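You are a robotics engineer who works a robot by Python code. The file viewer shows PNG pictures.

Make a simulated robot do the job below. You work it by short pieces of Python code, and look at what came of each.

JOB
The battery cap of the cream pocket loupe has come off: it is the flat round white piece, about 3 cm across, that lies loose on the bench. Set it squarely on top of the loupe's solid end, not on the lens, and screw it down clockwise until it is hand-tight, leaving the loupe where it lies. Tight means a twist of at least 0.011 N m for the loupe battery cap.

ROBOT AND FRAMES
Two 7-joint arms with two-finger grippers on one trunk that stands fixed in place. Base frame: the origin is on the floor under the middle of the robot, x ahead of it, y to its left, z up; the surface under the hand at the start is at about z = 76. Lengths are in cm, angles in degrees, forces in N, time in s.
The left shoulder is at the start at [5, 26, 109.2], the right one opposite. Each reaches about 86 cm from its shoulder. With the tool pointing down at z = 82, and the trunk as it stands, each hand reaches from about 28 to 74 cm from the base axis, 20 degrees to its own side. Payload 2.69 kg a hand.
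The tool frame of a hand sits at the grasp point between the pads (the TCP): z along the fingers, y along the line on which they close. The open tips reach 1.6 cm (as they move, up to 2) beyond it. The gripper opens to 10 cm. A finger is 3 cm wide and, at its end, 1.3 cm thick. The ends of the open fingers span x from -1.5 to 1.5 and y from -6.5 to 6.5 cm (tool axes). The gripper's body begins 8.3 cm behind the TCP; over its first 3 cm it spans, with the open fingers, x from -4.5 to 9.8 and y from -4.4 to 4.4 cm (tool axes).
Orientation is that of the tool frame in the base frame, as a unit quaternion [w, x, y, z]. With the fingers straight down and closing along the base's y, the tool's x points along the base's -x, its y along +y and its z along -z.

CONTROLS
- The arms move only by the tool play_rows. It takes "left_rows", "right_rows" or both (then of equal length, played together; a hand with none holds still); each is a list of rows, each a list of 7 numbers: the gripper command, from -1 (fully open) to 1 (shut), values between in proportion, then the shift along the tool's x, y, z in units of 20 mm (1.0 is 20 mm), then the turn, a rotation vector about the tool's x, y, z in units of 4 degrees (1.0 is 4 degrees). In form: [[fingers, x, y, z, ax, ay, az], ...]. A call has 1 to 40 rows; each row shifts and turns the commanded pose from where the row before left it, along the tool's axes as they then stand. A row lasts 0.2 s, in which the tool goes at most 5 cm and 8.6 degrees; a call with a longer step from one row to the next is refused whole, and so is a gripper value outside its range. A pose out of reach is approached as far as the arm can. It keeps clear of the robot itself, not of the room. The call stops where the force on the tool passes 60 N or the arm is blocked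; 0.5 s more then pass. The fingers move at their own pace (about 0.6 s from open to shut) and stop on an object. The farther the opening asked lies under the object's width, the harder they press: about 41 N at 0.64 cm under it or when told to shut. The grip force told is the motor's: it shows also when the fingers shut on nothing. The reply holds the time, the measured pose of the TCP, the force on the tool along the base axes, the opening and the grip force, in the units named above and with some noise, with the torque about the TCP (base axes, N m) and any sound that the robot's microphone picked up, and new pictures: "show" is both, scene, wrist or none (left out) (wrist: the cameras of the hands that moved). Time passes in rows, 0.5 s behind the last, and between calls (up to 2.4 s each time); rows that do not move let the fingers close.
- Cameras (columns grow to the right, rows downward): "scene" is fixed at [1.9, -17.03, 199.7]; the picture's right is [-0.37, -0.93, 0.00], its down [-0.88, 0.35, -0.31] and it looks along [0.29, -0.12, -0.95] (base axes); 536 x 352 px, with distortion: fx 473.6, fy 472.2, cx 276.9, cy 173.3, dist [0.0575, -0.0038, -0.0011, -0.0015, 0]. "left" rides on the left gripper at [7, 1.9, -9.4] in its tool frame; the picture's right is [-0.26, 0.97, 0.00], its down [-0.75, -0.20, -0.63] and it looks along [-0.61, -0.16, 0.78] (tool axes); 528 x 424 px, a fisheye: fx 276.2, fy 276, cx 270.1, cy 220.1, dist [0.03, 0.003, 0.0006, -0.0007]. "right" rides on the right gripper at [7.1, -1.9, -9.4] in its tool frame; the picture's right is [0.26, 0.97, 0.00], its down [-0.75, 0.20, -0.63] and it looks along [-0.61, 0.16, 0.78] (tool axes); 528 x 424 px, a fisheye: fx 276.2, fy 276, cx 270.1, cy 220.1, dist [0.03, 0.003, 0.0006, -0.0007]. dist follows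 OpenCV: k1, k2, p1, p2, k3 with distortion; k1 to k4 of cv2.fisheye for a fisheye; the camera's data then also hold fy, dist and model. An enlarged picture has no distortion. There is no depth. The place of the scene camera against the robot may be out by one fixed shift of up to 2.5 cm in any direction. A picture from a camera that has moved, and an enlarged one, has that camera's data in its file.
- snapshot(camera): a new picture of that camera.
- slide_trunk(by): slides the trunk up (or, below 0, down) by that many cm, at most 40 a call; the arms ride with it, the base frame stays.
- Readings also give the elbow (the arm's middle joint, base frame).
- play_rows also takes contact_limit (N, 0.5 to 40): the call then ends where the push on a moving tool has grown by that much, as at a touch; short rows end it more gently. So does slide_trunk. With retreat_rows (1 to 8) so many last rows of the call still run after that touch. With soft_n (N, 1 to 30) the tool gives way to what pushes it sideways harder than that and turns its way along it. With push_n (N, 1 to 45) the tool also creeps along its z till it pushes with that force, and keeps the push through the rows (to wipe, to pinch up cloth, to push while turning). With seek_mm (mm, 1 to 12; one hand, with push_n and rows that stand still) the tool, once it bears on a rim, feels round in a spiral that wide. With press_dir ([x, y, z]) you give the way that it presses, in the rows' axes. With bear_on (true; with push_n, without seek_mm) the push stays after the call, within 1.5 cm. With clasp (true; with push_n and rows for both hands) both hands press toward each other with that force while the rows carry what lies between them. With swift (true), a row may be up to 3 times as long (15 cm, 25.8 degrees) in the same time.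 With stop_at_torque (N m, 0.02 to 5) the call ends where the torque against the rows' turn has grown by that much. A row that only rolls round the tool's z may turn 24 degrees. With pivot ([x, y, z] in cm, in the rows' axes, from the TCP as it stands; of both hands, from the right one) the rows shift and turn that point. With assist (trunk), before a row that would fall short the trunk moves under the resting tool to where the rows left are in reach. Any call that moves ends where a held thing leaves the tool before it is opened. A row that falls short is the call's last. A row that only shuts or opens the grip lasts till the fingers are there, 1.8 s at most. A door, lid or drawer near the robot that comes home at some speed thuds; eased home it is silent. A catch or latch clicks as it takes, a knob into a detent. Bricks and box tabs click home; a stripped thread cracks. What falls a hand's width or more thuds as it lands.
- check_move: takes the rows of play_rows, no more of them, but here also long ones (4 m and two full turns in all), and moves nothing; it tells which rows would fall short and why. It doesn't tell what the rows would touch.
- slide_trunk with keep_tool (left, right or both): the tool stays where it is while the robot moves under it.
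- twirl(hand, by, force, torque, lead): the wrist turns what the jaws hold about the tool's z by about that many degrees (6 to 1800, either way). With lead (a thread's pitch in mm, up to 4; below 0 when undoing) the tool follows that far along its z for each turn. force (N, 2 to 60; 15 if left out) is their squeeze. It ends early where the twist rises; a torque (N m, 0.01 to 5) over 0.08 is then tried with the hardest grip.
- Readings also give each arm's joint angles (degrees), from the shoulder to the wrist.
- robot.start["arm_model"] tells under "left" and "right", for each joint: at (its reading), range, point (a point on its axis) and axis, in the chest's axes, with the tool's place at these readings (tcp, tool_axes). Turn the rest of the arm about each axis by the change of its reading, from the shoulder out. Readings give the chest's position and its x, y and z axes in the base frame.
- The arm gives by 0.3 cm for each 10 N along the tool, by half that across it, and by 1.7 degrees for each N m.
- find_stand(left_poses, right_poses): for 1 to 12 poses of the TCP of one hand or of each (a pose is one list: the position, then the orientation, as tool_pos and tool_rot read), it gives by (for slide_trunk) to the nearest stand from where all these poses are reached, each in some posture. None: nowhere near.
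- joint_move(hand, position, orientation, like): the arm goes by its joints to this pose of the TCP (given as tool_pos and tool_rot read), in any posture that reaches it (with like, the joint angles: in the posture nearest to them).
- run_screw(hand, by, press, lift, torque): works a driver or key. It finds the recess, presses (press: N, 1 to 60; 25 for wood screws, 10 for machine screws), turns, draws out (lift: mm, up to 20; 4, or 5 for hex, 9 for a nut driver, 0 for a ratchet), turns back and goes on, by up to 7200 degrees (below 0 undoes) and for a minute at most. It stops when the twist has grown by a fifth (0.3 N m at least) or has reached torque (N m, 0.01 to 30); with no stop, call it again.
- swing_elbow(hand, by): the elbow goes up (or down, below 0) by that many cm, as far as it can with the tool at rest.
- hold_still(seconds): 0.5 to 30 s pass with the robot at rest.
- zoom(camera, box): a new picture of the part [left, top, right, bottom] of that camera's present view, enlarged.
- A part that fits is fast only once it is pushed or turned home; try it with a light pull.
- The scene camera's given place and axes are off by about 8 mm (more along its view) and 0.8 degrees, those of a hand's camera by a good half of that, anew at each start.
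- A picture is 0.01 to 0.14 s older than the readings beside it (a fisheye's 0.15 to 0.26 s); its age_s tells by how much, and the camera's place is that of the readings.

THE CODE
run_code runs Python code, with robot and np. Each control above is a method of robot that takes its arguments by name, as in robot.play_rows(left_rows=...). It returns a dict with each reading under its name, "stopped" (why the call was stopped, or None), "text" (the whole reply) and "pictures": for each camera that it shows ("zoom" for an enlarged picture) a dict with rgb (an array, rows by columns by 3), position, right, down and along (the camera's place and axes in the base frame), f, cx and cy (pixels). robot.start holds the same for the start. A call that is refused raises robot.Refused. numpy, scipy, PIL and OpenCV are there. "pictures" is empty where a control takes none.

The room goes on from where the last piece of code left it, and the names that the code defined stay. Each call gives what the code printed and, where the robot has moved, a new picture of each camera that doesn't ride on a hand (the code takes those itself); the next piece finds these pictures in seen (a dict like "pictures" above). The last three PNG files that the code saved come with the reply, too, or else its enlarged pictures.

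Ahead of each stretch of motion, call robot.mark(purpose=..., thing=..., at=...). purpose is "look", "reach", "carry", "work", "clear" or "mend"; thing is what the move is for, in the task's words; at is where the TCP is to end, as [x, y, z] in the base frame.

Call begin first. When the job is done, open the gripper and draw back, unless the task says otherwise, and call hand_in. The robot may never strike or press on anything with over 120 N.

Request:
begin()

```text
The code runs in /workdir/runs/start0.
clock: 0.0
left_tool_pos: [51.25, -0.58, 99.8]
left_tool_rot: [0.0, -0.001, 1.0, 0.0]
left_force: [0.8, 0.5, 0.4]
left_ft_torque: [-0.02, 0.0, 0.0]
left_gripper_width: 10.01
left_finger_force: 0.1
left_joint angles: [95.1, 5.7, -77.5, 73.0, -88.8, 103.9, -112.0]
left_elbow: [38.13, 27.55, 112.54]
right_tool_pos: [36.62, -47.88, 98.24]
right_tool_rot: [0.0, 0.0, 1.0, 0.0]
right_force: [1.0, 0.1, 0.7]
right_ft_torque: [-0.02, -0.02, -0.01]
right_gripper_width: 9.98
right_finger_force: 0.1
right_joint angles: [4.1, 101.8, 4.5, 112.0, 104.2, -93.5, 22.5]
right_elbow: [6.64, -58.16, 116.63]
trunk travel left (down, up): [-15.0, 17.3]
chest position: [-0.09, -0.04, 109.28]
chest axes: [[1.0, 0.0, 0.0], [0.0, 1.0, 0.0], [0.0, 0.0, 1.0]]
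at 0 s; pictures: scene
```

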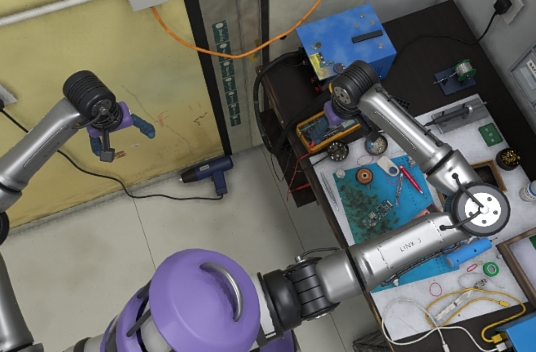

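```python
from PIL import Image
import json
print(robot.start.keys())
print({k:(v if k!='rgb' else v.shape) for k,v in robot.start['pictures']['scene'].items()})
print(robot.start['arm_model'])
def save(p,name,scale=1):
    im=Image.fromarray(np.asarray(p['rgb']).astype(np.uint8))
    if scale!=1: im=im.resize((int(im.width*scale),int(im.height*scale)),Image.LANCZOS)
    im.save(name)
z=robot.zoom(camera='scene',box=[300,90,536,352])
print(z['text'])
print({k:(v if k!='rgb' else v.shape) for k,v in z['pictures']['zoom'].items()})
save(z['pictures']['zoom'],'z0.png')
r=robot.snapshot(camera='right'); save(r['pictures']['right'],'r0.png',2)
print({k:(v if k!='rgb' else v.shape) for k,v in r['pictures']['right'].items()})
```

```text
dict_keys(['stopped', 'text', 'clock', 'left_tool_pos', 'left_tool_rot', 'left_force', 'left_ft_torque', 'left_gripper_width', 'left_finger_force', 'left_joint angles', 'left_elbow', 'right_tool_pos', 'right_tool_rot', 'right_force', 'right_ft_torque', 'right_gripper_width', 'right_finger_force', 'right_joint angles', 'right_elbow', 'trunk travel left (down, up)', 'chest position', 'chest axes', 'pictures', 'arm_model'])
{'position': array([  1.9 , -17.03, 199.7 ]), 'right': array([-0.3709, -0.9287,  0.    ]), 'down': array([-0.8828,  0.3526, -0.3104]), 'along': array([ 0.2883, -0.1151, -0.9506]), 'f': 473.6, 'cx': 276.9, 'cy': 173.3, 'fy': 472.2, 'dist': array([ 0.0575, -0.0038, -0.0011, -0.0015,  0.    ]), 'model': 'radial', 'age_s': 0.073, 'rgb': (352, 536, 3)}
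{'left': {'at': [95.13, 5.73, -77.53, 73.01, -88.83, 103.89, -112.02], 'range': [[-66.0, 170.0], [-23.0, 147.0], [-147.0, 147.0], [2.0, 144.0], [-164.0, 164.0], [-115.0, 115.0], [-172.0, 172.0]], 'point': [[5.0, 19.14, 0.0], [5.0, 26.0, 0.0], [14.81, 26.99, 0.88], [37.86, 27.35, 3.38], [43.44, 18.9, 5.88], [51.36, -0.69, 11.1], [51.36, -0.69, 5.6]], 'axis': [[0.0, -1.0, 0.0], [-0.0894, 0.0, 0.996], [-0.991, -0.0999, -0.0889], [0.1088, -0.2148, -0.9706], [-0.364, 0.8999, -0.24], [0.927, 0.3749, -0.0001], [0.0001, 0.0001, 1.0]], 'slides': [False, False, False, False, False, False, False], 'tcp': [51.36, -0.69, -9.4], 'tool_axes': [[-1.0, 0.0, 0.0001], [0.0, 1.0, -0.0001], [-0.0001, -0.0001, -1.0]]}, 'right': {'at': [4.11, 101.83, 4.54, 112.02, 104.23, -93.51, 22.53], 'range': [[-66.0, 170.0], [-23.0, 147.0], [-147.0, 147.0], [2.0, 144.0], [-164.0, 164.0], [-115.0, 115.0], [-172.0, 172.0]], 'point': [[5.0, -19.14, 0.0], [5.0, -26.0, 0.0], [4.85, -35.69, 2.02], [6.49, -58.27, 7.05], [16.65, -56.16, 8.16], [36.72, -47.85, 9.5], [36.72, -47.85, 4.0]], 'axis': [[0.0, -1.0, 0.0], [-0.9974, 0.0, -0.0717], [-0.0147, -0.9788, 0.2045], [-0.149, 0.2044, 0.9675], [0.9221, 0.3819, 0.0613], [0.3827, -0.9239, 0.0001], [0.0001, 0.0, -1.0]], 'slides': [False, False, False, False, False, False, False], 'tcp': [36.72, -47.85, -11.0], 'tool_axes': [[-1.0, 0.0006, -0.0001], [0.0006, 1.0, 0.0], [0.0001, 0.0, -1.0]]}}
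1.34 times; it has an f, cx and cy of its own
{'position': array([  1.9 , -17.03, 199.7 ]), 'right': array([-0.3709, -0.9287,  0.    ]), 'down': array([-0.8828,  0.3526, -0.3104]), 'along': array([ 0.2883, -0.1151, -0.9506]), 'f': 635.9, 'cx': 168.4, 'cy': 111.8, 'age_s': 0.073, 'rgb': (351, 536, 3)}
{'position': array([ 29.71, -49.65, 107.71]), 'right': array([-0.2569,  0.9664, -0.0011]), 'down': array([0.7509, 0.2002, 0.6293]), 'along': array([ 0.6084,  0.1609, -0.7772]), 'f': 276.2, 'cx': 270.1, 'cy': 220.1, 'fy': 276.0, 'dist': array([ 0.03  ,  0.003 ,  0.0006, -0.0007]), 'model': 'fisheye', 'age_s': 0.191, 'rgb': (424, 528, 3)}
at 0 s; pictures: z0.png, r0.png
```

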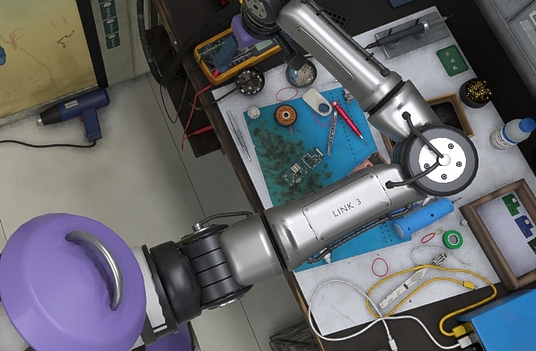

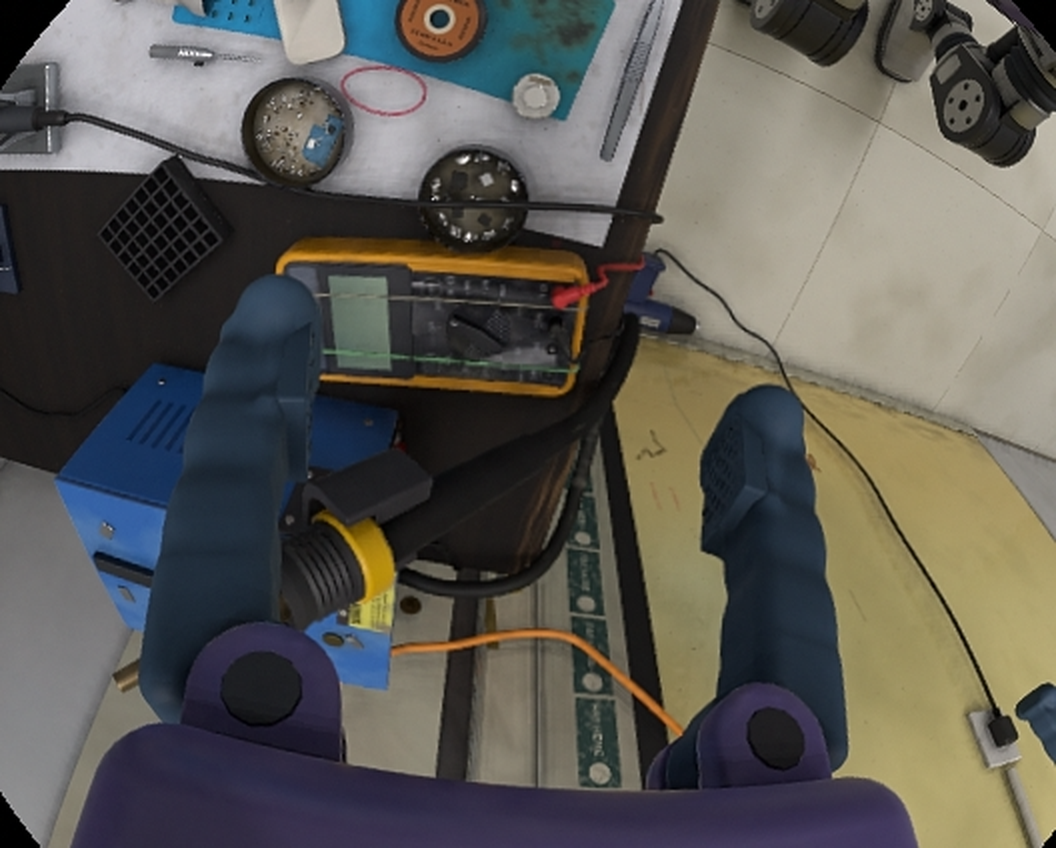

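```python
z1=robot.zoom(camera='scene',box=[325,140,425,206]); save(z1['pictures']['zoom'],'z1.png',2)
print(z1['text'])
z2=robot.zoom(camera='right',box=[120,0,310,100]); save(z2['pictures']['zoom'],'z2.png',2)
print(z2['text'])
print({k:(v if k!='rgb' else v.shape) for k,v in z2['pictures']['zoom'].items()})
z3=robot.zoom(camera='scene',box=[365,145,415,185]); save(z3['pictures']['zoom'],'z3.png',2)
print({k:(v if k!='rgb' else v.shape) for k,v in z3['pictures']['zoom'].items()})
```

```text
5.31 times; it has an f, cx and cy of its own
2.01 times; it has an f, cx and cy of its own
{'position': array([ 29.71, -49.65, 107.71]), 'right': array([-0.2569,  0.9664, -0.0011]), 'down': array([0.7509, 0.2002, 0.6293]), 'along': array([ 0.6084,  0.1609, -0.7772]), 'f': 556.1, 'cx': 426.9, 'cy': 706.4, 'age_s': 0.191, 'rgb': (528, 528, 3)}
{'position': array([  1.9 , -17.03, 199.7 ]), 'right': array([-0.3709, -0.9287,  0.    ]), 'down': array([-0.8828,  0.3526, -0.3104]), 'along': array([ 0.2883, -0.1151, -0.9506]), 'f': 4154.2, 'cx': -721.7, 'cy': 248.0, 'age_s': 0.073, 'rgb': (351, 536, 3)}
at 0 s; pictures: z1.png, z2.png, z3.png
```

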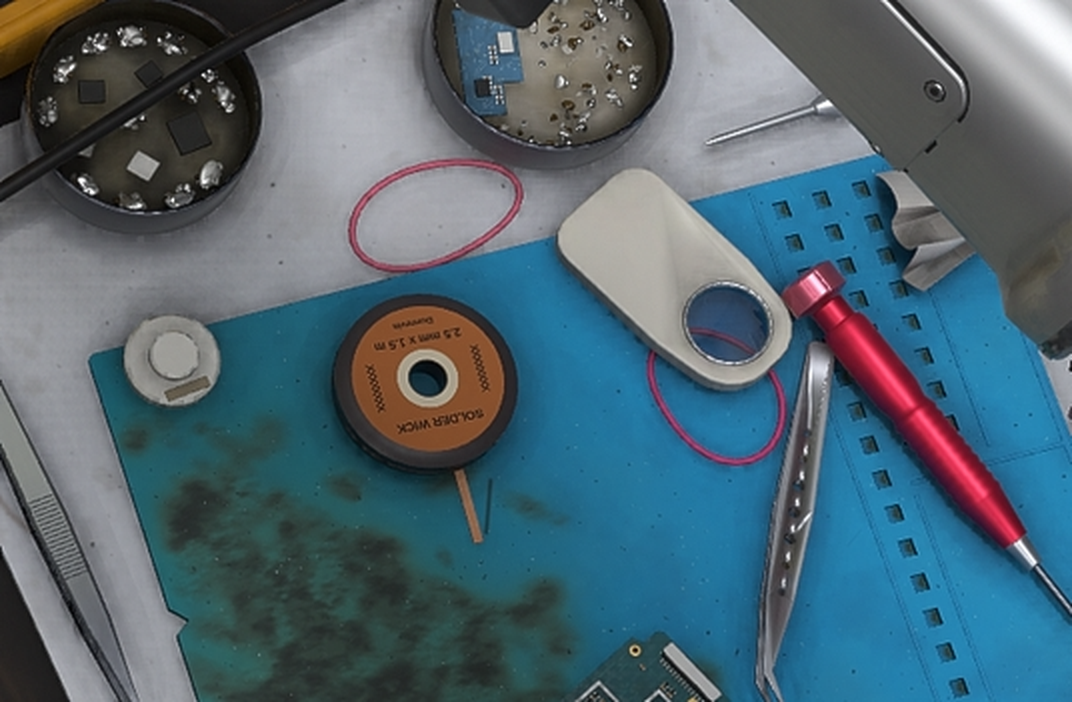

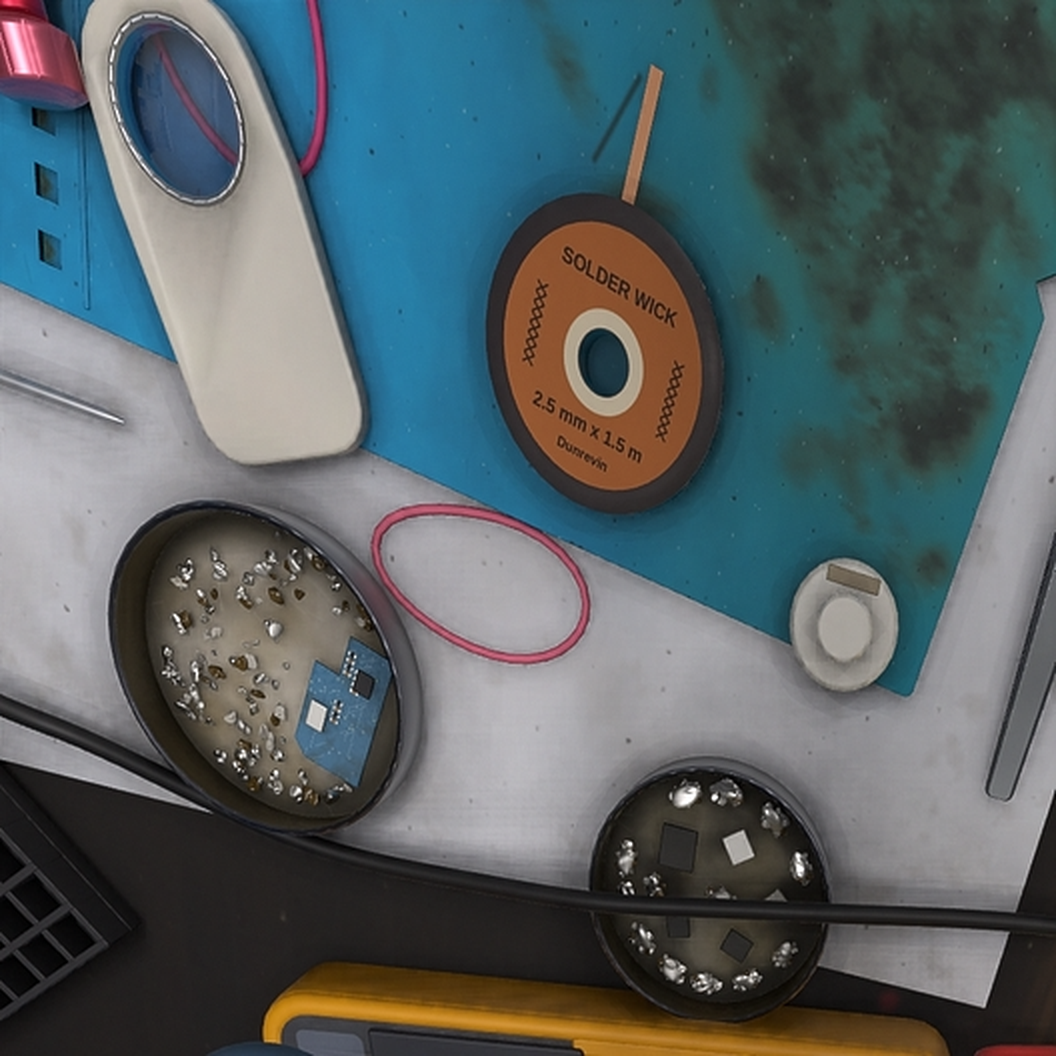

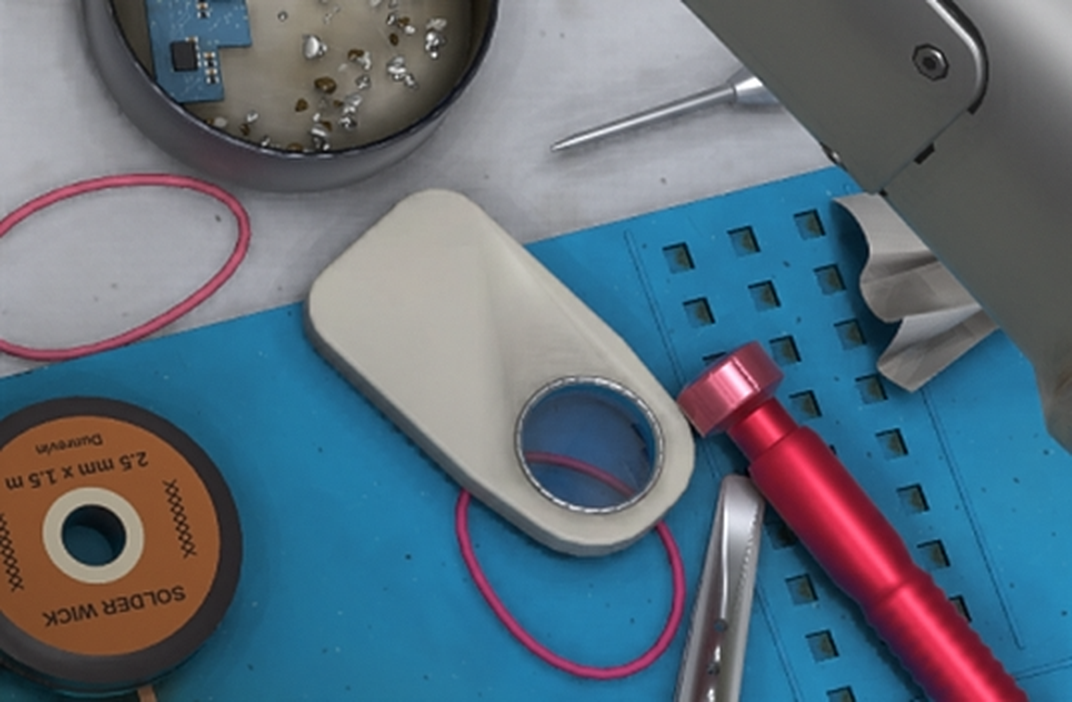

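```python
def meta(p): return {k:(np.round(v,4).tolist() if k!='rgb' and not isinstance(v,str) else (v.shape if k=='rgb' else v)) for k,v in p.items()}
Z={}
for name,cam,box in [('sc_cap','scene',[328,163,354,185]),('r_cap','right',[246,26,290,70]),('r_loupe','right',[110,0,190,50])]:
    z=robot.zoom(camera=cam,box=box); Z[name]=z['pictures']['zoom']; save(Z[name],name+'.png',2); print(name,z['text'],meta(Z[name]))
Z['z1']=z1['pictures']['zoom'];Z['z2']=z2['pictures']['zoom'];Z['z3']=z3['pictures']['zoom']
print(meta(Z['z1']))
```

```text
sc_cap 15.66 times; it has an f, cx and cy of its own {'position': [1.9, -17.03, 199.7], 'right': [-0.3709, -0.9287, 0.0], 'down': [-0.8828, 0.3526, -0.3104], 'along': [0.2883, -0.1151, -0.9506], 'f': 7417.2, 'cx': -735.2, 'cy': 164.5, 'age_s': 0.073, 'rgb': (351, 536, 3)}
r_cap 7.13 times; it has an f, cx and cy of its own {'position': [29.71, -49.65, 107.71], 'right': [-0.2569, 0.9664, -0.0011], 'down': [0.7509, 0.2002, 0.6293], 'along': [0.6084, 0.1609, -0.7772], 'f': 1969.7, 'cx': 281.4, 'cy': 1672.2, 'age_s': 0.191, 'rgb': (528, 528, 3)}
r_loupe 3.85 times; it has an f, cx and cy of its own {'position': [29.71, -49.65, 107.71], 'right': [-0.2569, 0.9664, -0.0011], 'down': [0.7509, 0.2002, 0.6293], 'along': [0.6084, 0.1609, -0.7772], 'f': 1063.0, 'cx': 887.2, 'cy': 1256.2, 'age_s': 0.191, 'rgb': (528, 528, 3)}
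{'position': [1.9, -17.03, 199.7], 'right': [-0.3709, -0.9287, 0.0], 'down': [-0.8828, 0.3526, -0.3104], 'along': [0.2883, -0.1151, -0.9506], 'f': 2515.1, 'cx': -251.4, 'cy': 176.9, 'age_s': 0.073, 'rgb': (351, 536, 3)}
at 0 s; pictures: sc_cap.png, r_cap.png, r_loupe.png
```

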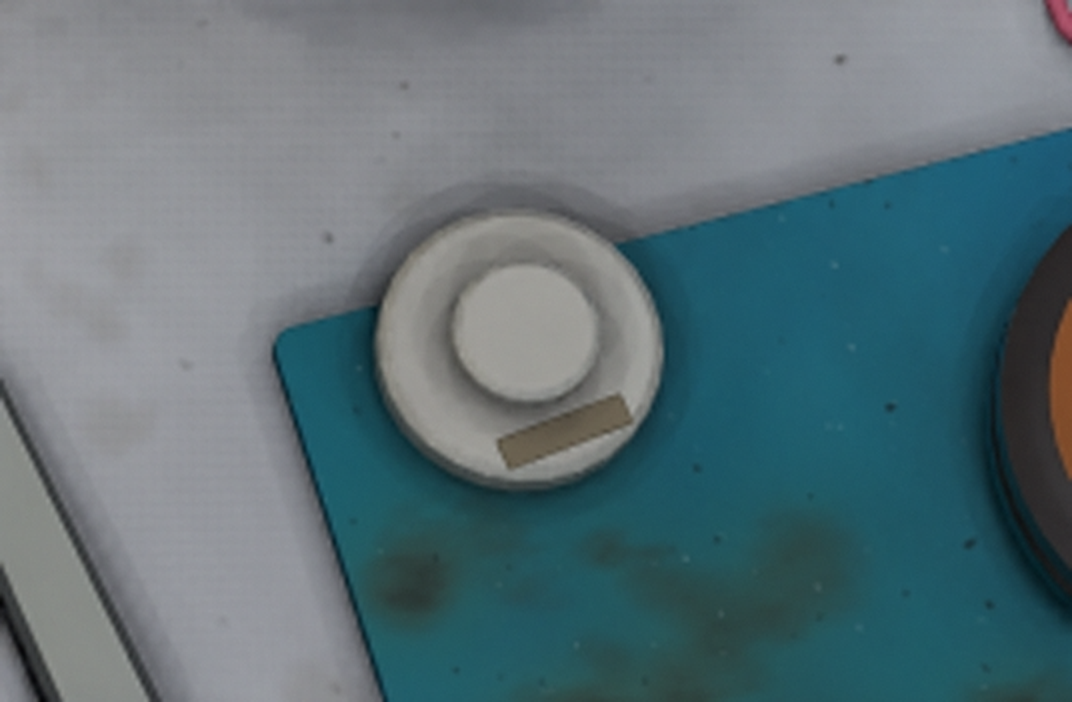

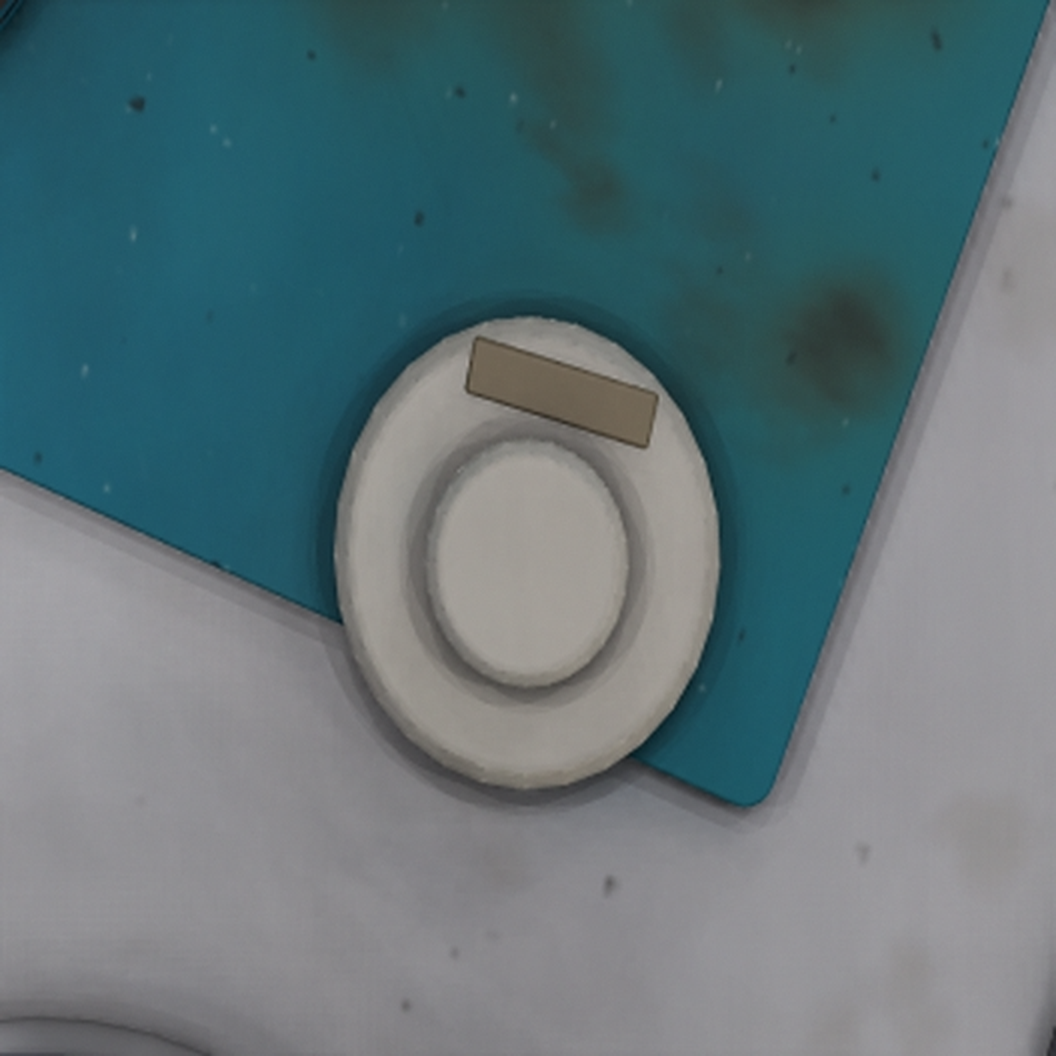

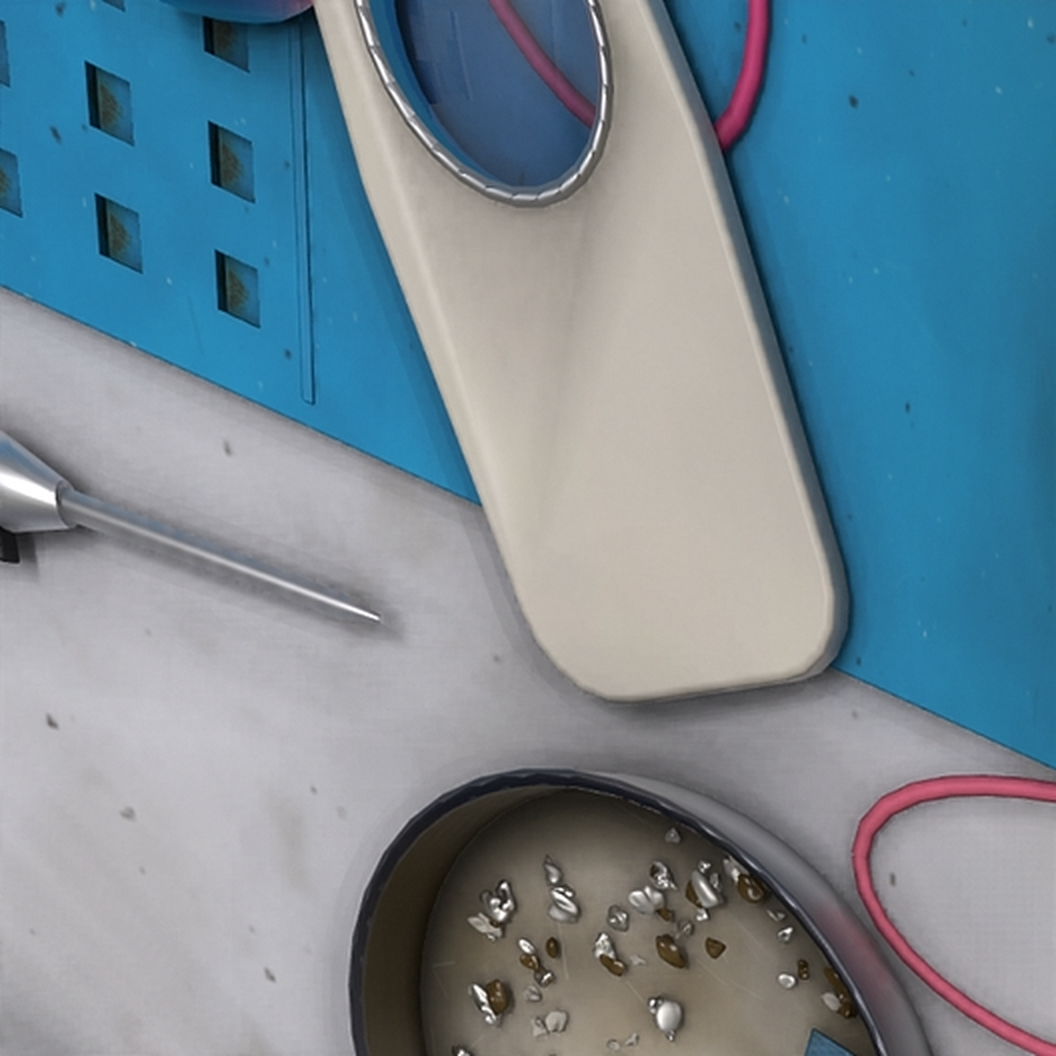

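```python
import cv2
from scipy.spatial.transform import Rotation as Rot
def ray(p,u,v):
    # pixel in the native picture -> origin, direction
    f=p['f'];fy=p.get('fy',f)
    x=(u-p['cx'])/f;y=(v-p['cy'])/fy
    if p.get('model')=='fisheye':
        K=np.array([[f,0,p['cx']],[0,fy,p['cy']],[0,0,1.]])
        x,y=cv2.fisheye.undistortPoints(np.array([[[u,v]]],float),K,np.array(p['dist'],float))[0,0]
    elif p.get('model')=='radial':
        K=np.array([[f,0,p['cx']],[0,fy,p['cy']],[0,0,1.]])
        x,y=cv2.undistortPoints(np.array([[[u,v]]],float),K,np.array(p['dist'],float))[0,0]
    d=x*np.array(p['right'])+y*np.array(p['down'])+np.array(p['along'])
    return np.array(p['position'],float),d/np.linalg.norm(d)
def onz(p,u,v,z):
    o,d=ray(p,u,v); return o+d*(z-o[2])/d[2]
def tri(rs):
    A=np.zeros((3,3));b=np.zeros(3)
    for o,d in rs:
        M=np.eye(3)-np.outer(d,d);A+=M;b+=M@o
    X=np.linalg.solve(A,b)
    return X,[np.linalg.norm((np.eye(3)-np.outer(d,d))@(X-o)) for o,d in rs]
def h(u): return (u+0.5)/2-0.5
pairs={'boss':((Z['sc_cap'],526,333),(Z['r_cap'],528,563)),
'matcorner':((Z['sc_cap'],277,336),(Z['r_cap'],760,803)),
'wick':((Z['z1'],428,377),(Z['z2'],604,362)),
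'lens':((Z['z3'],589,444),(Z['z2'],177,108)),
'tip':((Z['z3'],553,150),(Z['r_loupe'],380,620)),
'wickend':((Z['z1'],478,541),(Z['z2'],657,67)),
}
for k,(a,b) in pairs.items():
    ra=ray(a[0],h(a[1]),h(a[2]));rb=ray(b[0],h(b[1]),h(b[2]))
    X,e=tri([ra,rb]);print(k,X.round(2),np.round(e,2), 'hand@76.5',onz(b[0],h(b[1]),h(b[2]),76.5).round(2),'scene@76.5',onz(a[0],h(a[1]),h(a[2]),76.5).round(2))
for zz in (76,77,78):
    print(zz,np.linalg.norm(onz(Z['sc_cap'],h(375),h(348),zz)-onz(Z['sc_cap'],h(664),h(348),zz)),np.linalg.norm(onz(Z['r_cap'],h(335),h(555),zz)-onz(Z['r_cap'],h(720),h(555),zz)))
```

```text
boss [ 32.49 -48.92  75.08] [0.77 0.77] hand@76.5 [ 31.77 -49.37  76.5 ] scene@76.5 [ 32.77 -48.13  76.5 ]
matcorner [ 33.53 -47.02  73.98] [0.74 0.74] hand@76.5 [ 32.64 -47.54  76.5 ] scene@76.5 [ 33.55 -46.1   76.5 ]
wick [ 29.11 -54.18  78.26] [0.81 0.81] hand@76.5 [ 28.72 -55.24  76.5 ] scene@76.5 [ 29.82 -53.95  76.5 ]
lens [ 27.53 -60.78  80.86] [0.58 0.58] hand@76.5 [ 27.31 -63.3   76.5 ] scene@76.5 [ 28.29 -61.76  76.5 ]
tip [ 31.5  -61.3   83.02] [0.39 0.39] hand@76.5 [ 32.24 -64.86  76.5 ] scene@76.5 [ 32.91 -63.4   76.5 ]
wickend [ 24.97 -53.86  77.27] [0.83 0.83] hand@76.5 [ 24.54 -54.78  76.5 ] scene@76.5 [ 25.37 -53.27  76.5 ]
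76 2.5341592134143833 2.5341783455565263
77 2.5136728818589007 2.4542610215087013
78 2.493186550303409 2.374343697460875
at 0 s; pictures: none, as the robot has not moved
```

```python
def proj(p,X):
    X=np.atleast_2d(X)-np.array(p['position'])
    c=np.stack([X@np.array(p['right']),X@np.array(p['down']),X@np.array(p['along'])],-1)
    f=p['f'];fy=p.get('fy',f)
    if p.get('model')=='fisheye':
        r=np.hypot(c[:,0],c[:,1]);th=np.arctan2(r,c[:,2]);k=p['dist']
        td=th*(1+k[0]*th**2+k[1]*th**4+k[2]*th**6+k[3]*th**8)
        s=td/np.maximum(r,1e-9); x=c[:,0]*s;y=c[:,1]*s
    elif p.get('model')=='radial':
        x=c[:,0]/c[:,2];y=c[:,1]/c[:,2];k=p['dist'];r2=x*x+y*y
        g=1+k[0]*r2+k[1]*r2**2+k[4]*r2**3
        x,y=x*g+2*k[2]*x*y+k[3]*(r2+2*x*x),y*g+k[2]*(r2+2*y*y)+2*k[3]*x*y
    else:
        x=c[:,0]/c[:,2];y=c[:,1]/c[:,2]
    return np.stack([f*x+p['cx'],fy*y+p['cy']],-1)
def ortho(p,z,xr,yr,s=40,grid=1,shift=(0,0,0)):
    # picture up = +x, picture right = -y
    H=int((xr[1]-xr[0])*s);W=int((yr[1]-yr[0])*s)
    vv,uu=np.mgrid[0:H,0:W]
    X=np.stack([xr[1]-vv/s,yr[1]-uu/s,np.full(vv.shape,z)],-1).reshape(-1,3)+np.array(shift)
    uv=proj(p,X).reshape(H,W,2).astype(np.float32)
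    im=cv2.remap(np.asarray(p['rgb']).astype(np.uint8),uv[...,0],uv[...,1],cv2.INTER_CUBIC)
    if grid:
        for x in np.arange(np.ceil(xr[0]),xr[1]+.01,grid):
            for y in np.arange(np.ceil(yr[0]),yr[1]+.01,grid):
                cv2.circle(im,(int((yr[1]-y)*s),int((xr[1]-x)*s)),1,(255,255,0),-1)
            cv2.putText(im,'%g'%x,(2,int((xr[1]-x)*s)+4),0,0.4,(255,0,0),1)
        for y in np.arange(np.ceil(yr[0]),yr[1]+.01,grid):
            cv2.putText(im,'%g'%y,(int((yr[1]-y)*s)-14,12),0,0.4,(255,0,0),1)
    return im
Image.fromarray(ortho(Z['z2'],76.5,(22,43),(-70,-43),40)).save('o1.png')
z=robot.zoom(camera='scene',box=[320,90,480,200]); Z['sc_wide']=z['pictures']['zoom']; save(Z['sc_wide'],'sc_wide.png',2)
z=robot.zoom(camera='right',box=[0,0,340,200]); Z['r_wide']=z['pictures']['zoom']; save(Z['r_wide'],'r_wide.png',2)

def q2R(q): return Rot.from_quat([q[1],q[2],q[3],q[0]]).as_matrix()
def R2q(R):
    q=Rot.from_matrix(R).as_quat(); return [q[3],q[0],q[1],q[2]]
def Rdown(psi):
    # fingers down; psi = clockwise (from above) roll from the start pose
    return np.diag([-1.,1,-1])@Rot.from_euler('z',psi,degrees=True).as_matrix()
def mkrows(p0,R0,way):
    # way: list of (pos,R,grip)
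    rows=[];p=np.array(p0,float);R=R0
    for (pp,RR,g) in way:
        d=R.T@(np.array(pp)-p)/2.0
        w=Rot.from_matrix(R.T@RR).as_rotvec(degrees=True)/4
        rows.append([float(g),*map(float,d),*map(float,w)]);p=np.array(pp,float);R=RR
    return rows
p0=np.array(robot.start['right_tool_pos']);R0=q2R(robot.start['right_tool_rot'])
for psi in (-150,-165,-180):
    way=[(p0+(np.array([31.8,-49.4,83])-p0)*t,Rdown(psi*t),-0.0) for t in np.linspace(0,1,9)[1:]]
    way+=[([31.8,-49.4,78],Rdown(psi),0),([31.8,-49.4,82],Rdown(psi),0),([30,-61,82],Rdown(psi),0),([30,-61,79],Rdown(psi),0)]
    way+=[([30,-61,79],Rdown(psi+a),0) for a in range(30,361,30)]
    c=robot.check_move(right_rows=mkrows(p0,R0,way)); print(psi,c['text'])
```

```text
-150 every row is in reach
-165 every row is in reach
-180 right hand would fall short: row 11, 12, 24 (row 11: joint 7 at its end (1 is at the shoulder); short by 4.7 cm and 0.0 degrees; another posture of the arm reaches the last pose; with assist the robot looks for a place from which the rows are in reach)
at 0 s; pictures: scene, o1.png, sc_wide.png, r_wide.png
```

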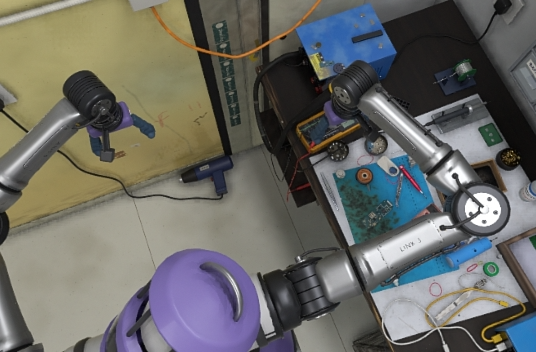

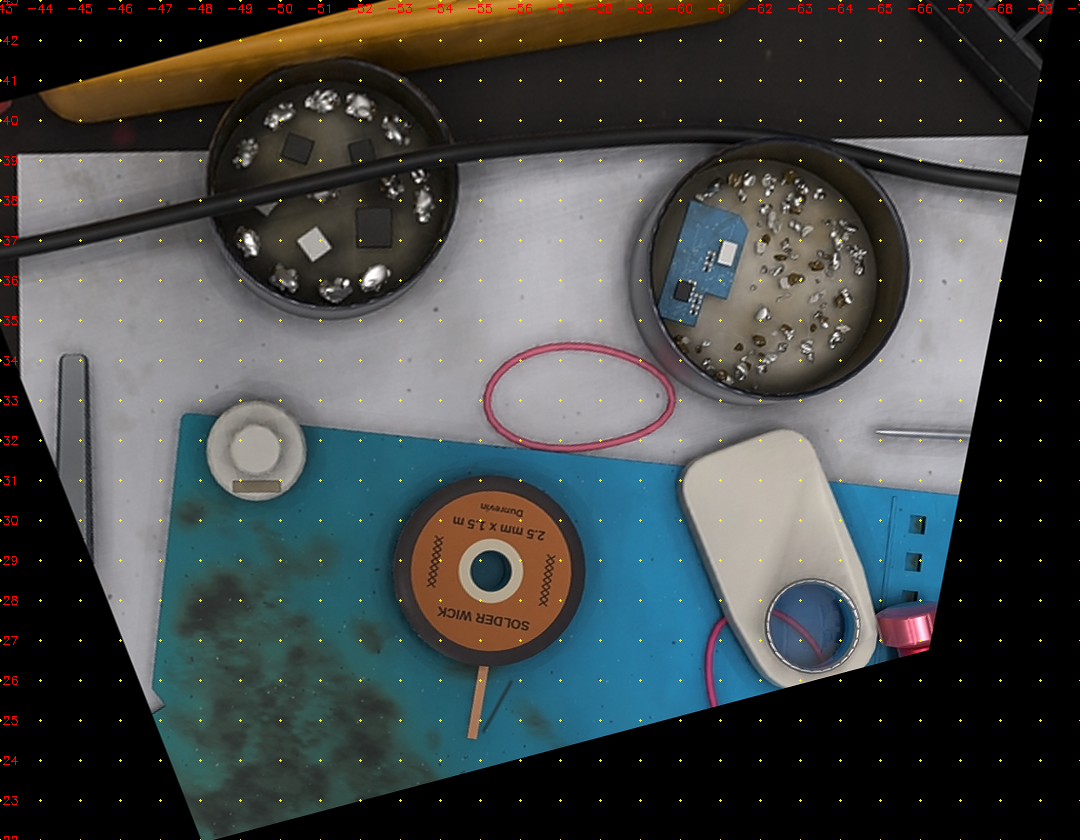

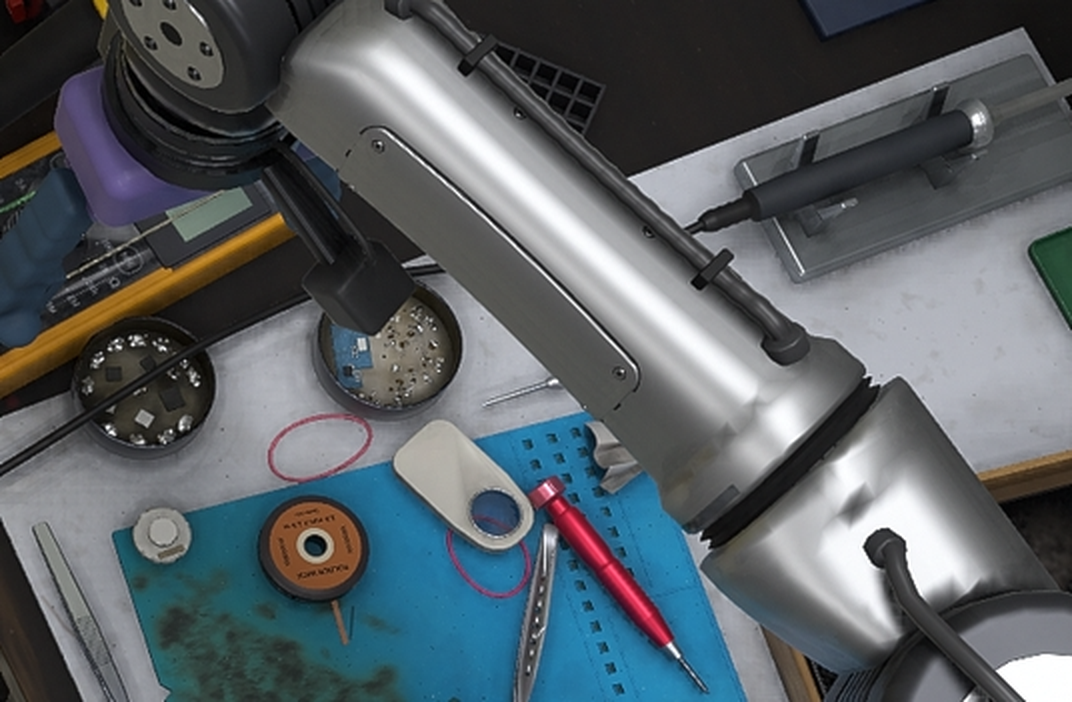

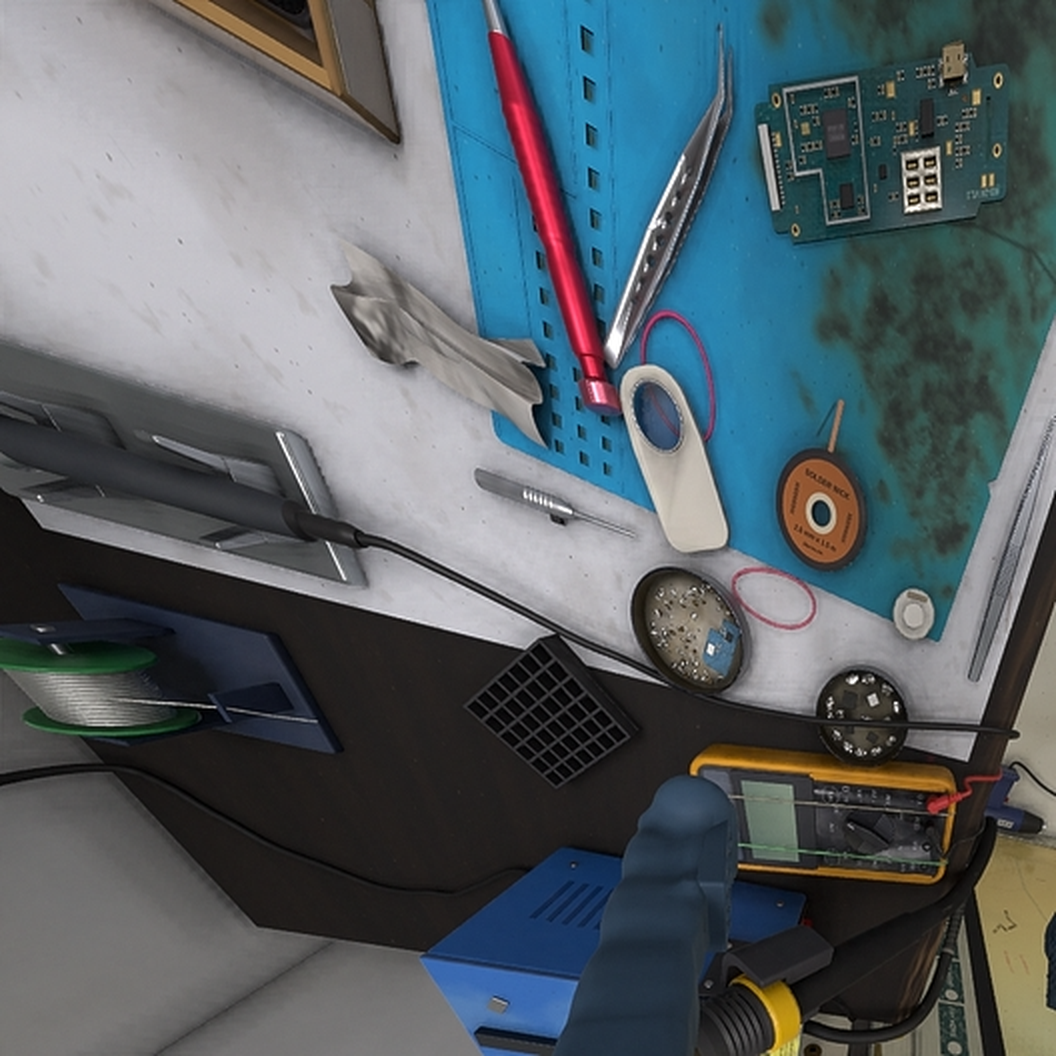

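```python
S={'r':robot.start}
def pose(r=None):
    r=r or S['r']; return np.array(r['right_tool_pos'],float),q2R(r['right_tool_rot'])
def psi_of(R):
    M=np.diag([-1.,1,-1])@R; return np.degrees(np.arctan2(M[1,0],M[0,0]))
def gw(w): return 1-2*w/10.
def ease(n,k=4):
    v=np.array([min(1,(i+1)/(k+0.0),(n-i)/(k+0.0)) for i in range(n)]); return np.cumsum(v)/v.sum()
def play(rows,**kw):
    r=robot.play_rows(right_rows=rows,**kw); S['r']=r; print(r['text']); return r
p0,R0=pose()
tgt=np.array([31.8,-49.4,84.0]);PSI=-160
T=ease(23)
way=[(p0+(tgt-p0)*t,Rdown(PSI*t),-1+(gw(4.2)+1)*min(1,t*1.5)) for t in T]
rows=mkrows(p0,R0,way); print(np.abs(np.array(rows)).max(0))
robot.mark(purpose='reach',thing='loupe battery cap',at=[31.8,-49.4,78.2])
r=play(rows)
s=robot.snapshot(camera='right'); Z['B']=s['pictures']['right']; save(Z['B'],'B.png',2); print(meta(Z['B']))
print(proj(Z['B'],[[31.8,-49.4,76.5],[30,-61.5,77.3]]))
```

```text
[0.97825    0.12622973 0.12634496 0.356      0.         0.
 2.        ]
clock: 5.1
left_tool_pos: [51.25, -0.58, 99.8]
left_tool_rot: [0.0, -0.001, 1.0, 0.0]
left_force: [-0.1, 0.1, -0.1]
left_ft_torque: [0.02, -0.01, 0.01]
left_gripper_width: 10.01
left_finger_force: 0.1
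left_joint angles: [95.0, 5.8, -77.6, 73.1, -88.9, 103.8, -112.0]
left_elbow: [38.15, 27.33, 112.55]
right_tool_pos: [31.93, -49.4, 84.06]
right_tool_rot: [-0.001, 0.985, -0.174, -0.001]
right_force: [0.7, -0.1, 0.2]
right_ft_torque: [-0.01, 0.0, -0.02]
right_gripper_width: 4.22
right_finger_force: 0.0
right_joint angles: [22.5, 104.8, -41.4, 119.8, 93.5, -67.8, -138.8]
right_elbow: [3.52, -58.2, 116.4]
right joints allow a turn about the tool's z of: [310.0, -30.0]
trunk travel left (down, up): [-15.0, 17.3]
chest position: [-0.05, 0.03, 109.45]
chest axes: [[1.0, 0.0, 0.0], [0.0, 1.0, 0.0], [0.0, 0.0, 1.0]]
{'position': [39.31, -49.89, 93.51], 'right': [-0.0894, -0.996, -0.0006], 'down': [-0.7726, 0.0689, 0.6311], 'along': [-0.6286, 0.0569, -0.7757], 'f': 276.2, 'cx': 270.1, 'cy': 220.1, 'fy': 276.0, 'dist': [0.03, 0.003, 0.0006, -0.0007], 'model': 'fisheye', 'age_s': 0.201, 'rgb': (424, 528, 3)}
[[273.01470942 146.38181639]
 [438.72085693 167.98195033]]
at 5 s; pictures: scene, B.png
```

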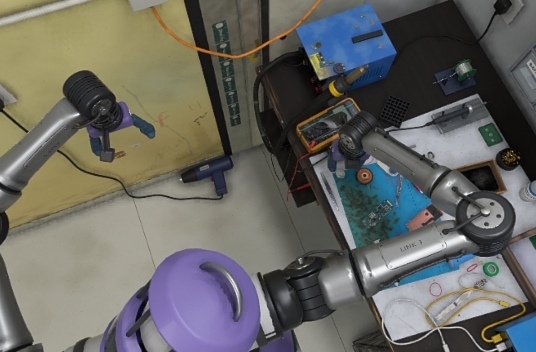

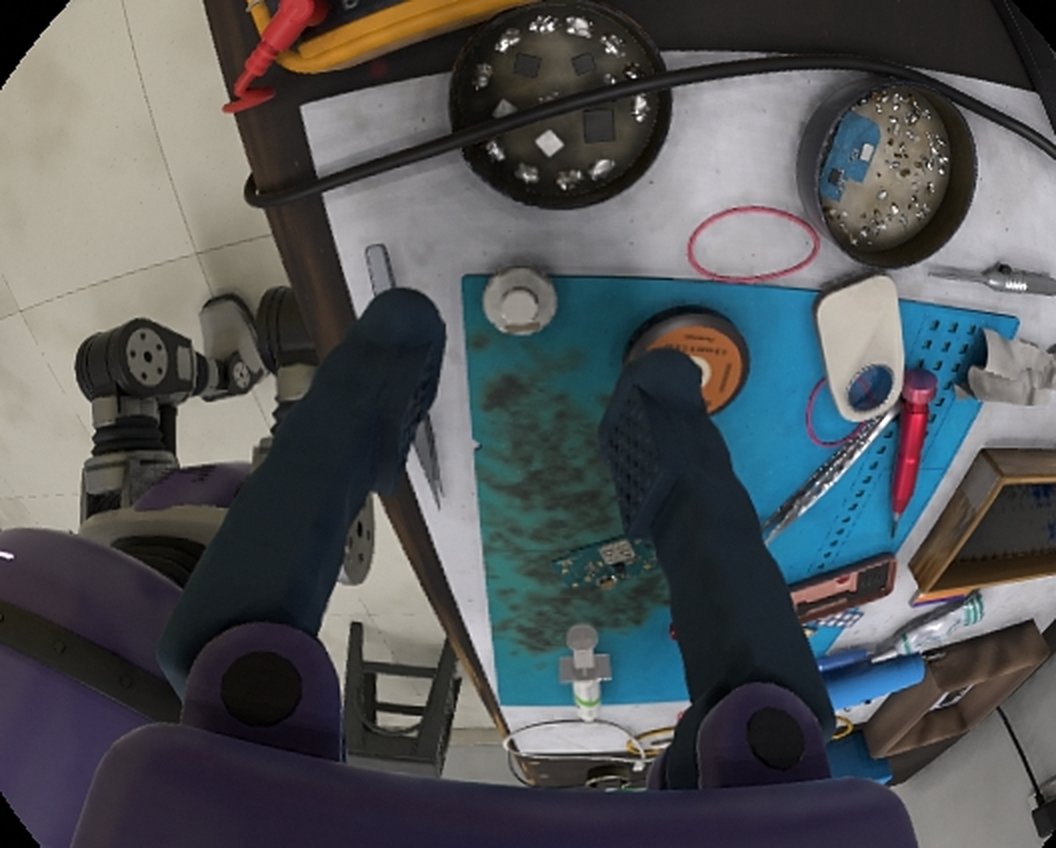

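```python
for name,cam,box in [('B_cap','right',[225,115,295,185]),('B_loupe','right',[390,130,480,220]),('B_mid','right',[220,0,500,230])]:
    z=robot.zoom(camera=cam,box=box); Z[name]=z['pictures']['zoom']; save(Z[name],name+'.png',2); print(name,z['text'],meta(Z[name]))
POSE={'A':pose(robot.start),'B':pose()}
print(s['text'])
```

```text
B_cap 6.98 times; it has an f, cx and cy of its own {'position': [39.31, -49.89, 93.51], 'right': [-0.0894, -0.996, -0.0006], 'down': [-0.7726, 0.0689, 0.6311], 'along': [-0.6286, 0.0569, -0.7757], 'f': 1926.9, 'cx': 338.8, 'cy': 774.1, 'age_s': 0.201, 'rgb': (528, 528, 3)}
B_loupe 3.79 times; it has an f, cx and cy of its own {'position': [39.31, -49.89, 93.51], 'right': [-0.0894, -0.996, -0.0006], 'down': [-0.7726, 0.0689, 0.6311], 'along': [-0.6286, 0.0569, -0.7757], 'f': 1046.6, 'cx': -482.2, 'cy': 481.0, 'age_s': 0.201, 'rgb': (528, 528, 3)}
B_mid 1.14 times; it has an f, cx and cy of its own {'position': [39.31, -49.89, 93.51], 'right': [-0.0894, -0.996, -0.0006], 'down': [-0.7726, 0.0689, 0.6311], 'along': [-0.6286, 0.0569, -0.7757], 'f': 315.3, 'cx': 72.0, 'cy': 474.9, 'age_s': 0.201, 'rgb': (528, 528, 3)}
taken
at 5 s; pictures: B_cap.png, B_loupe.png, B_mid.png
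```

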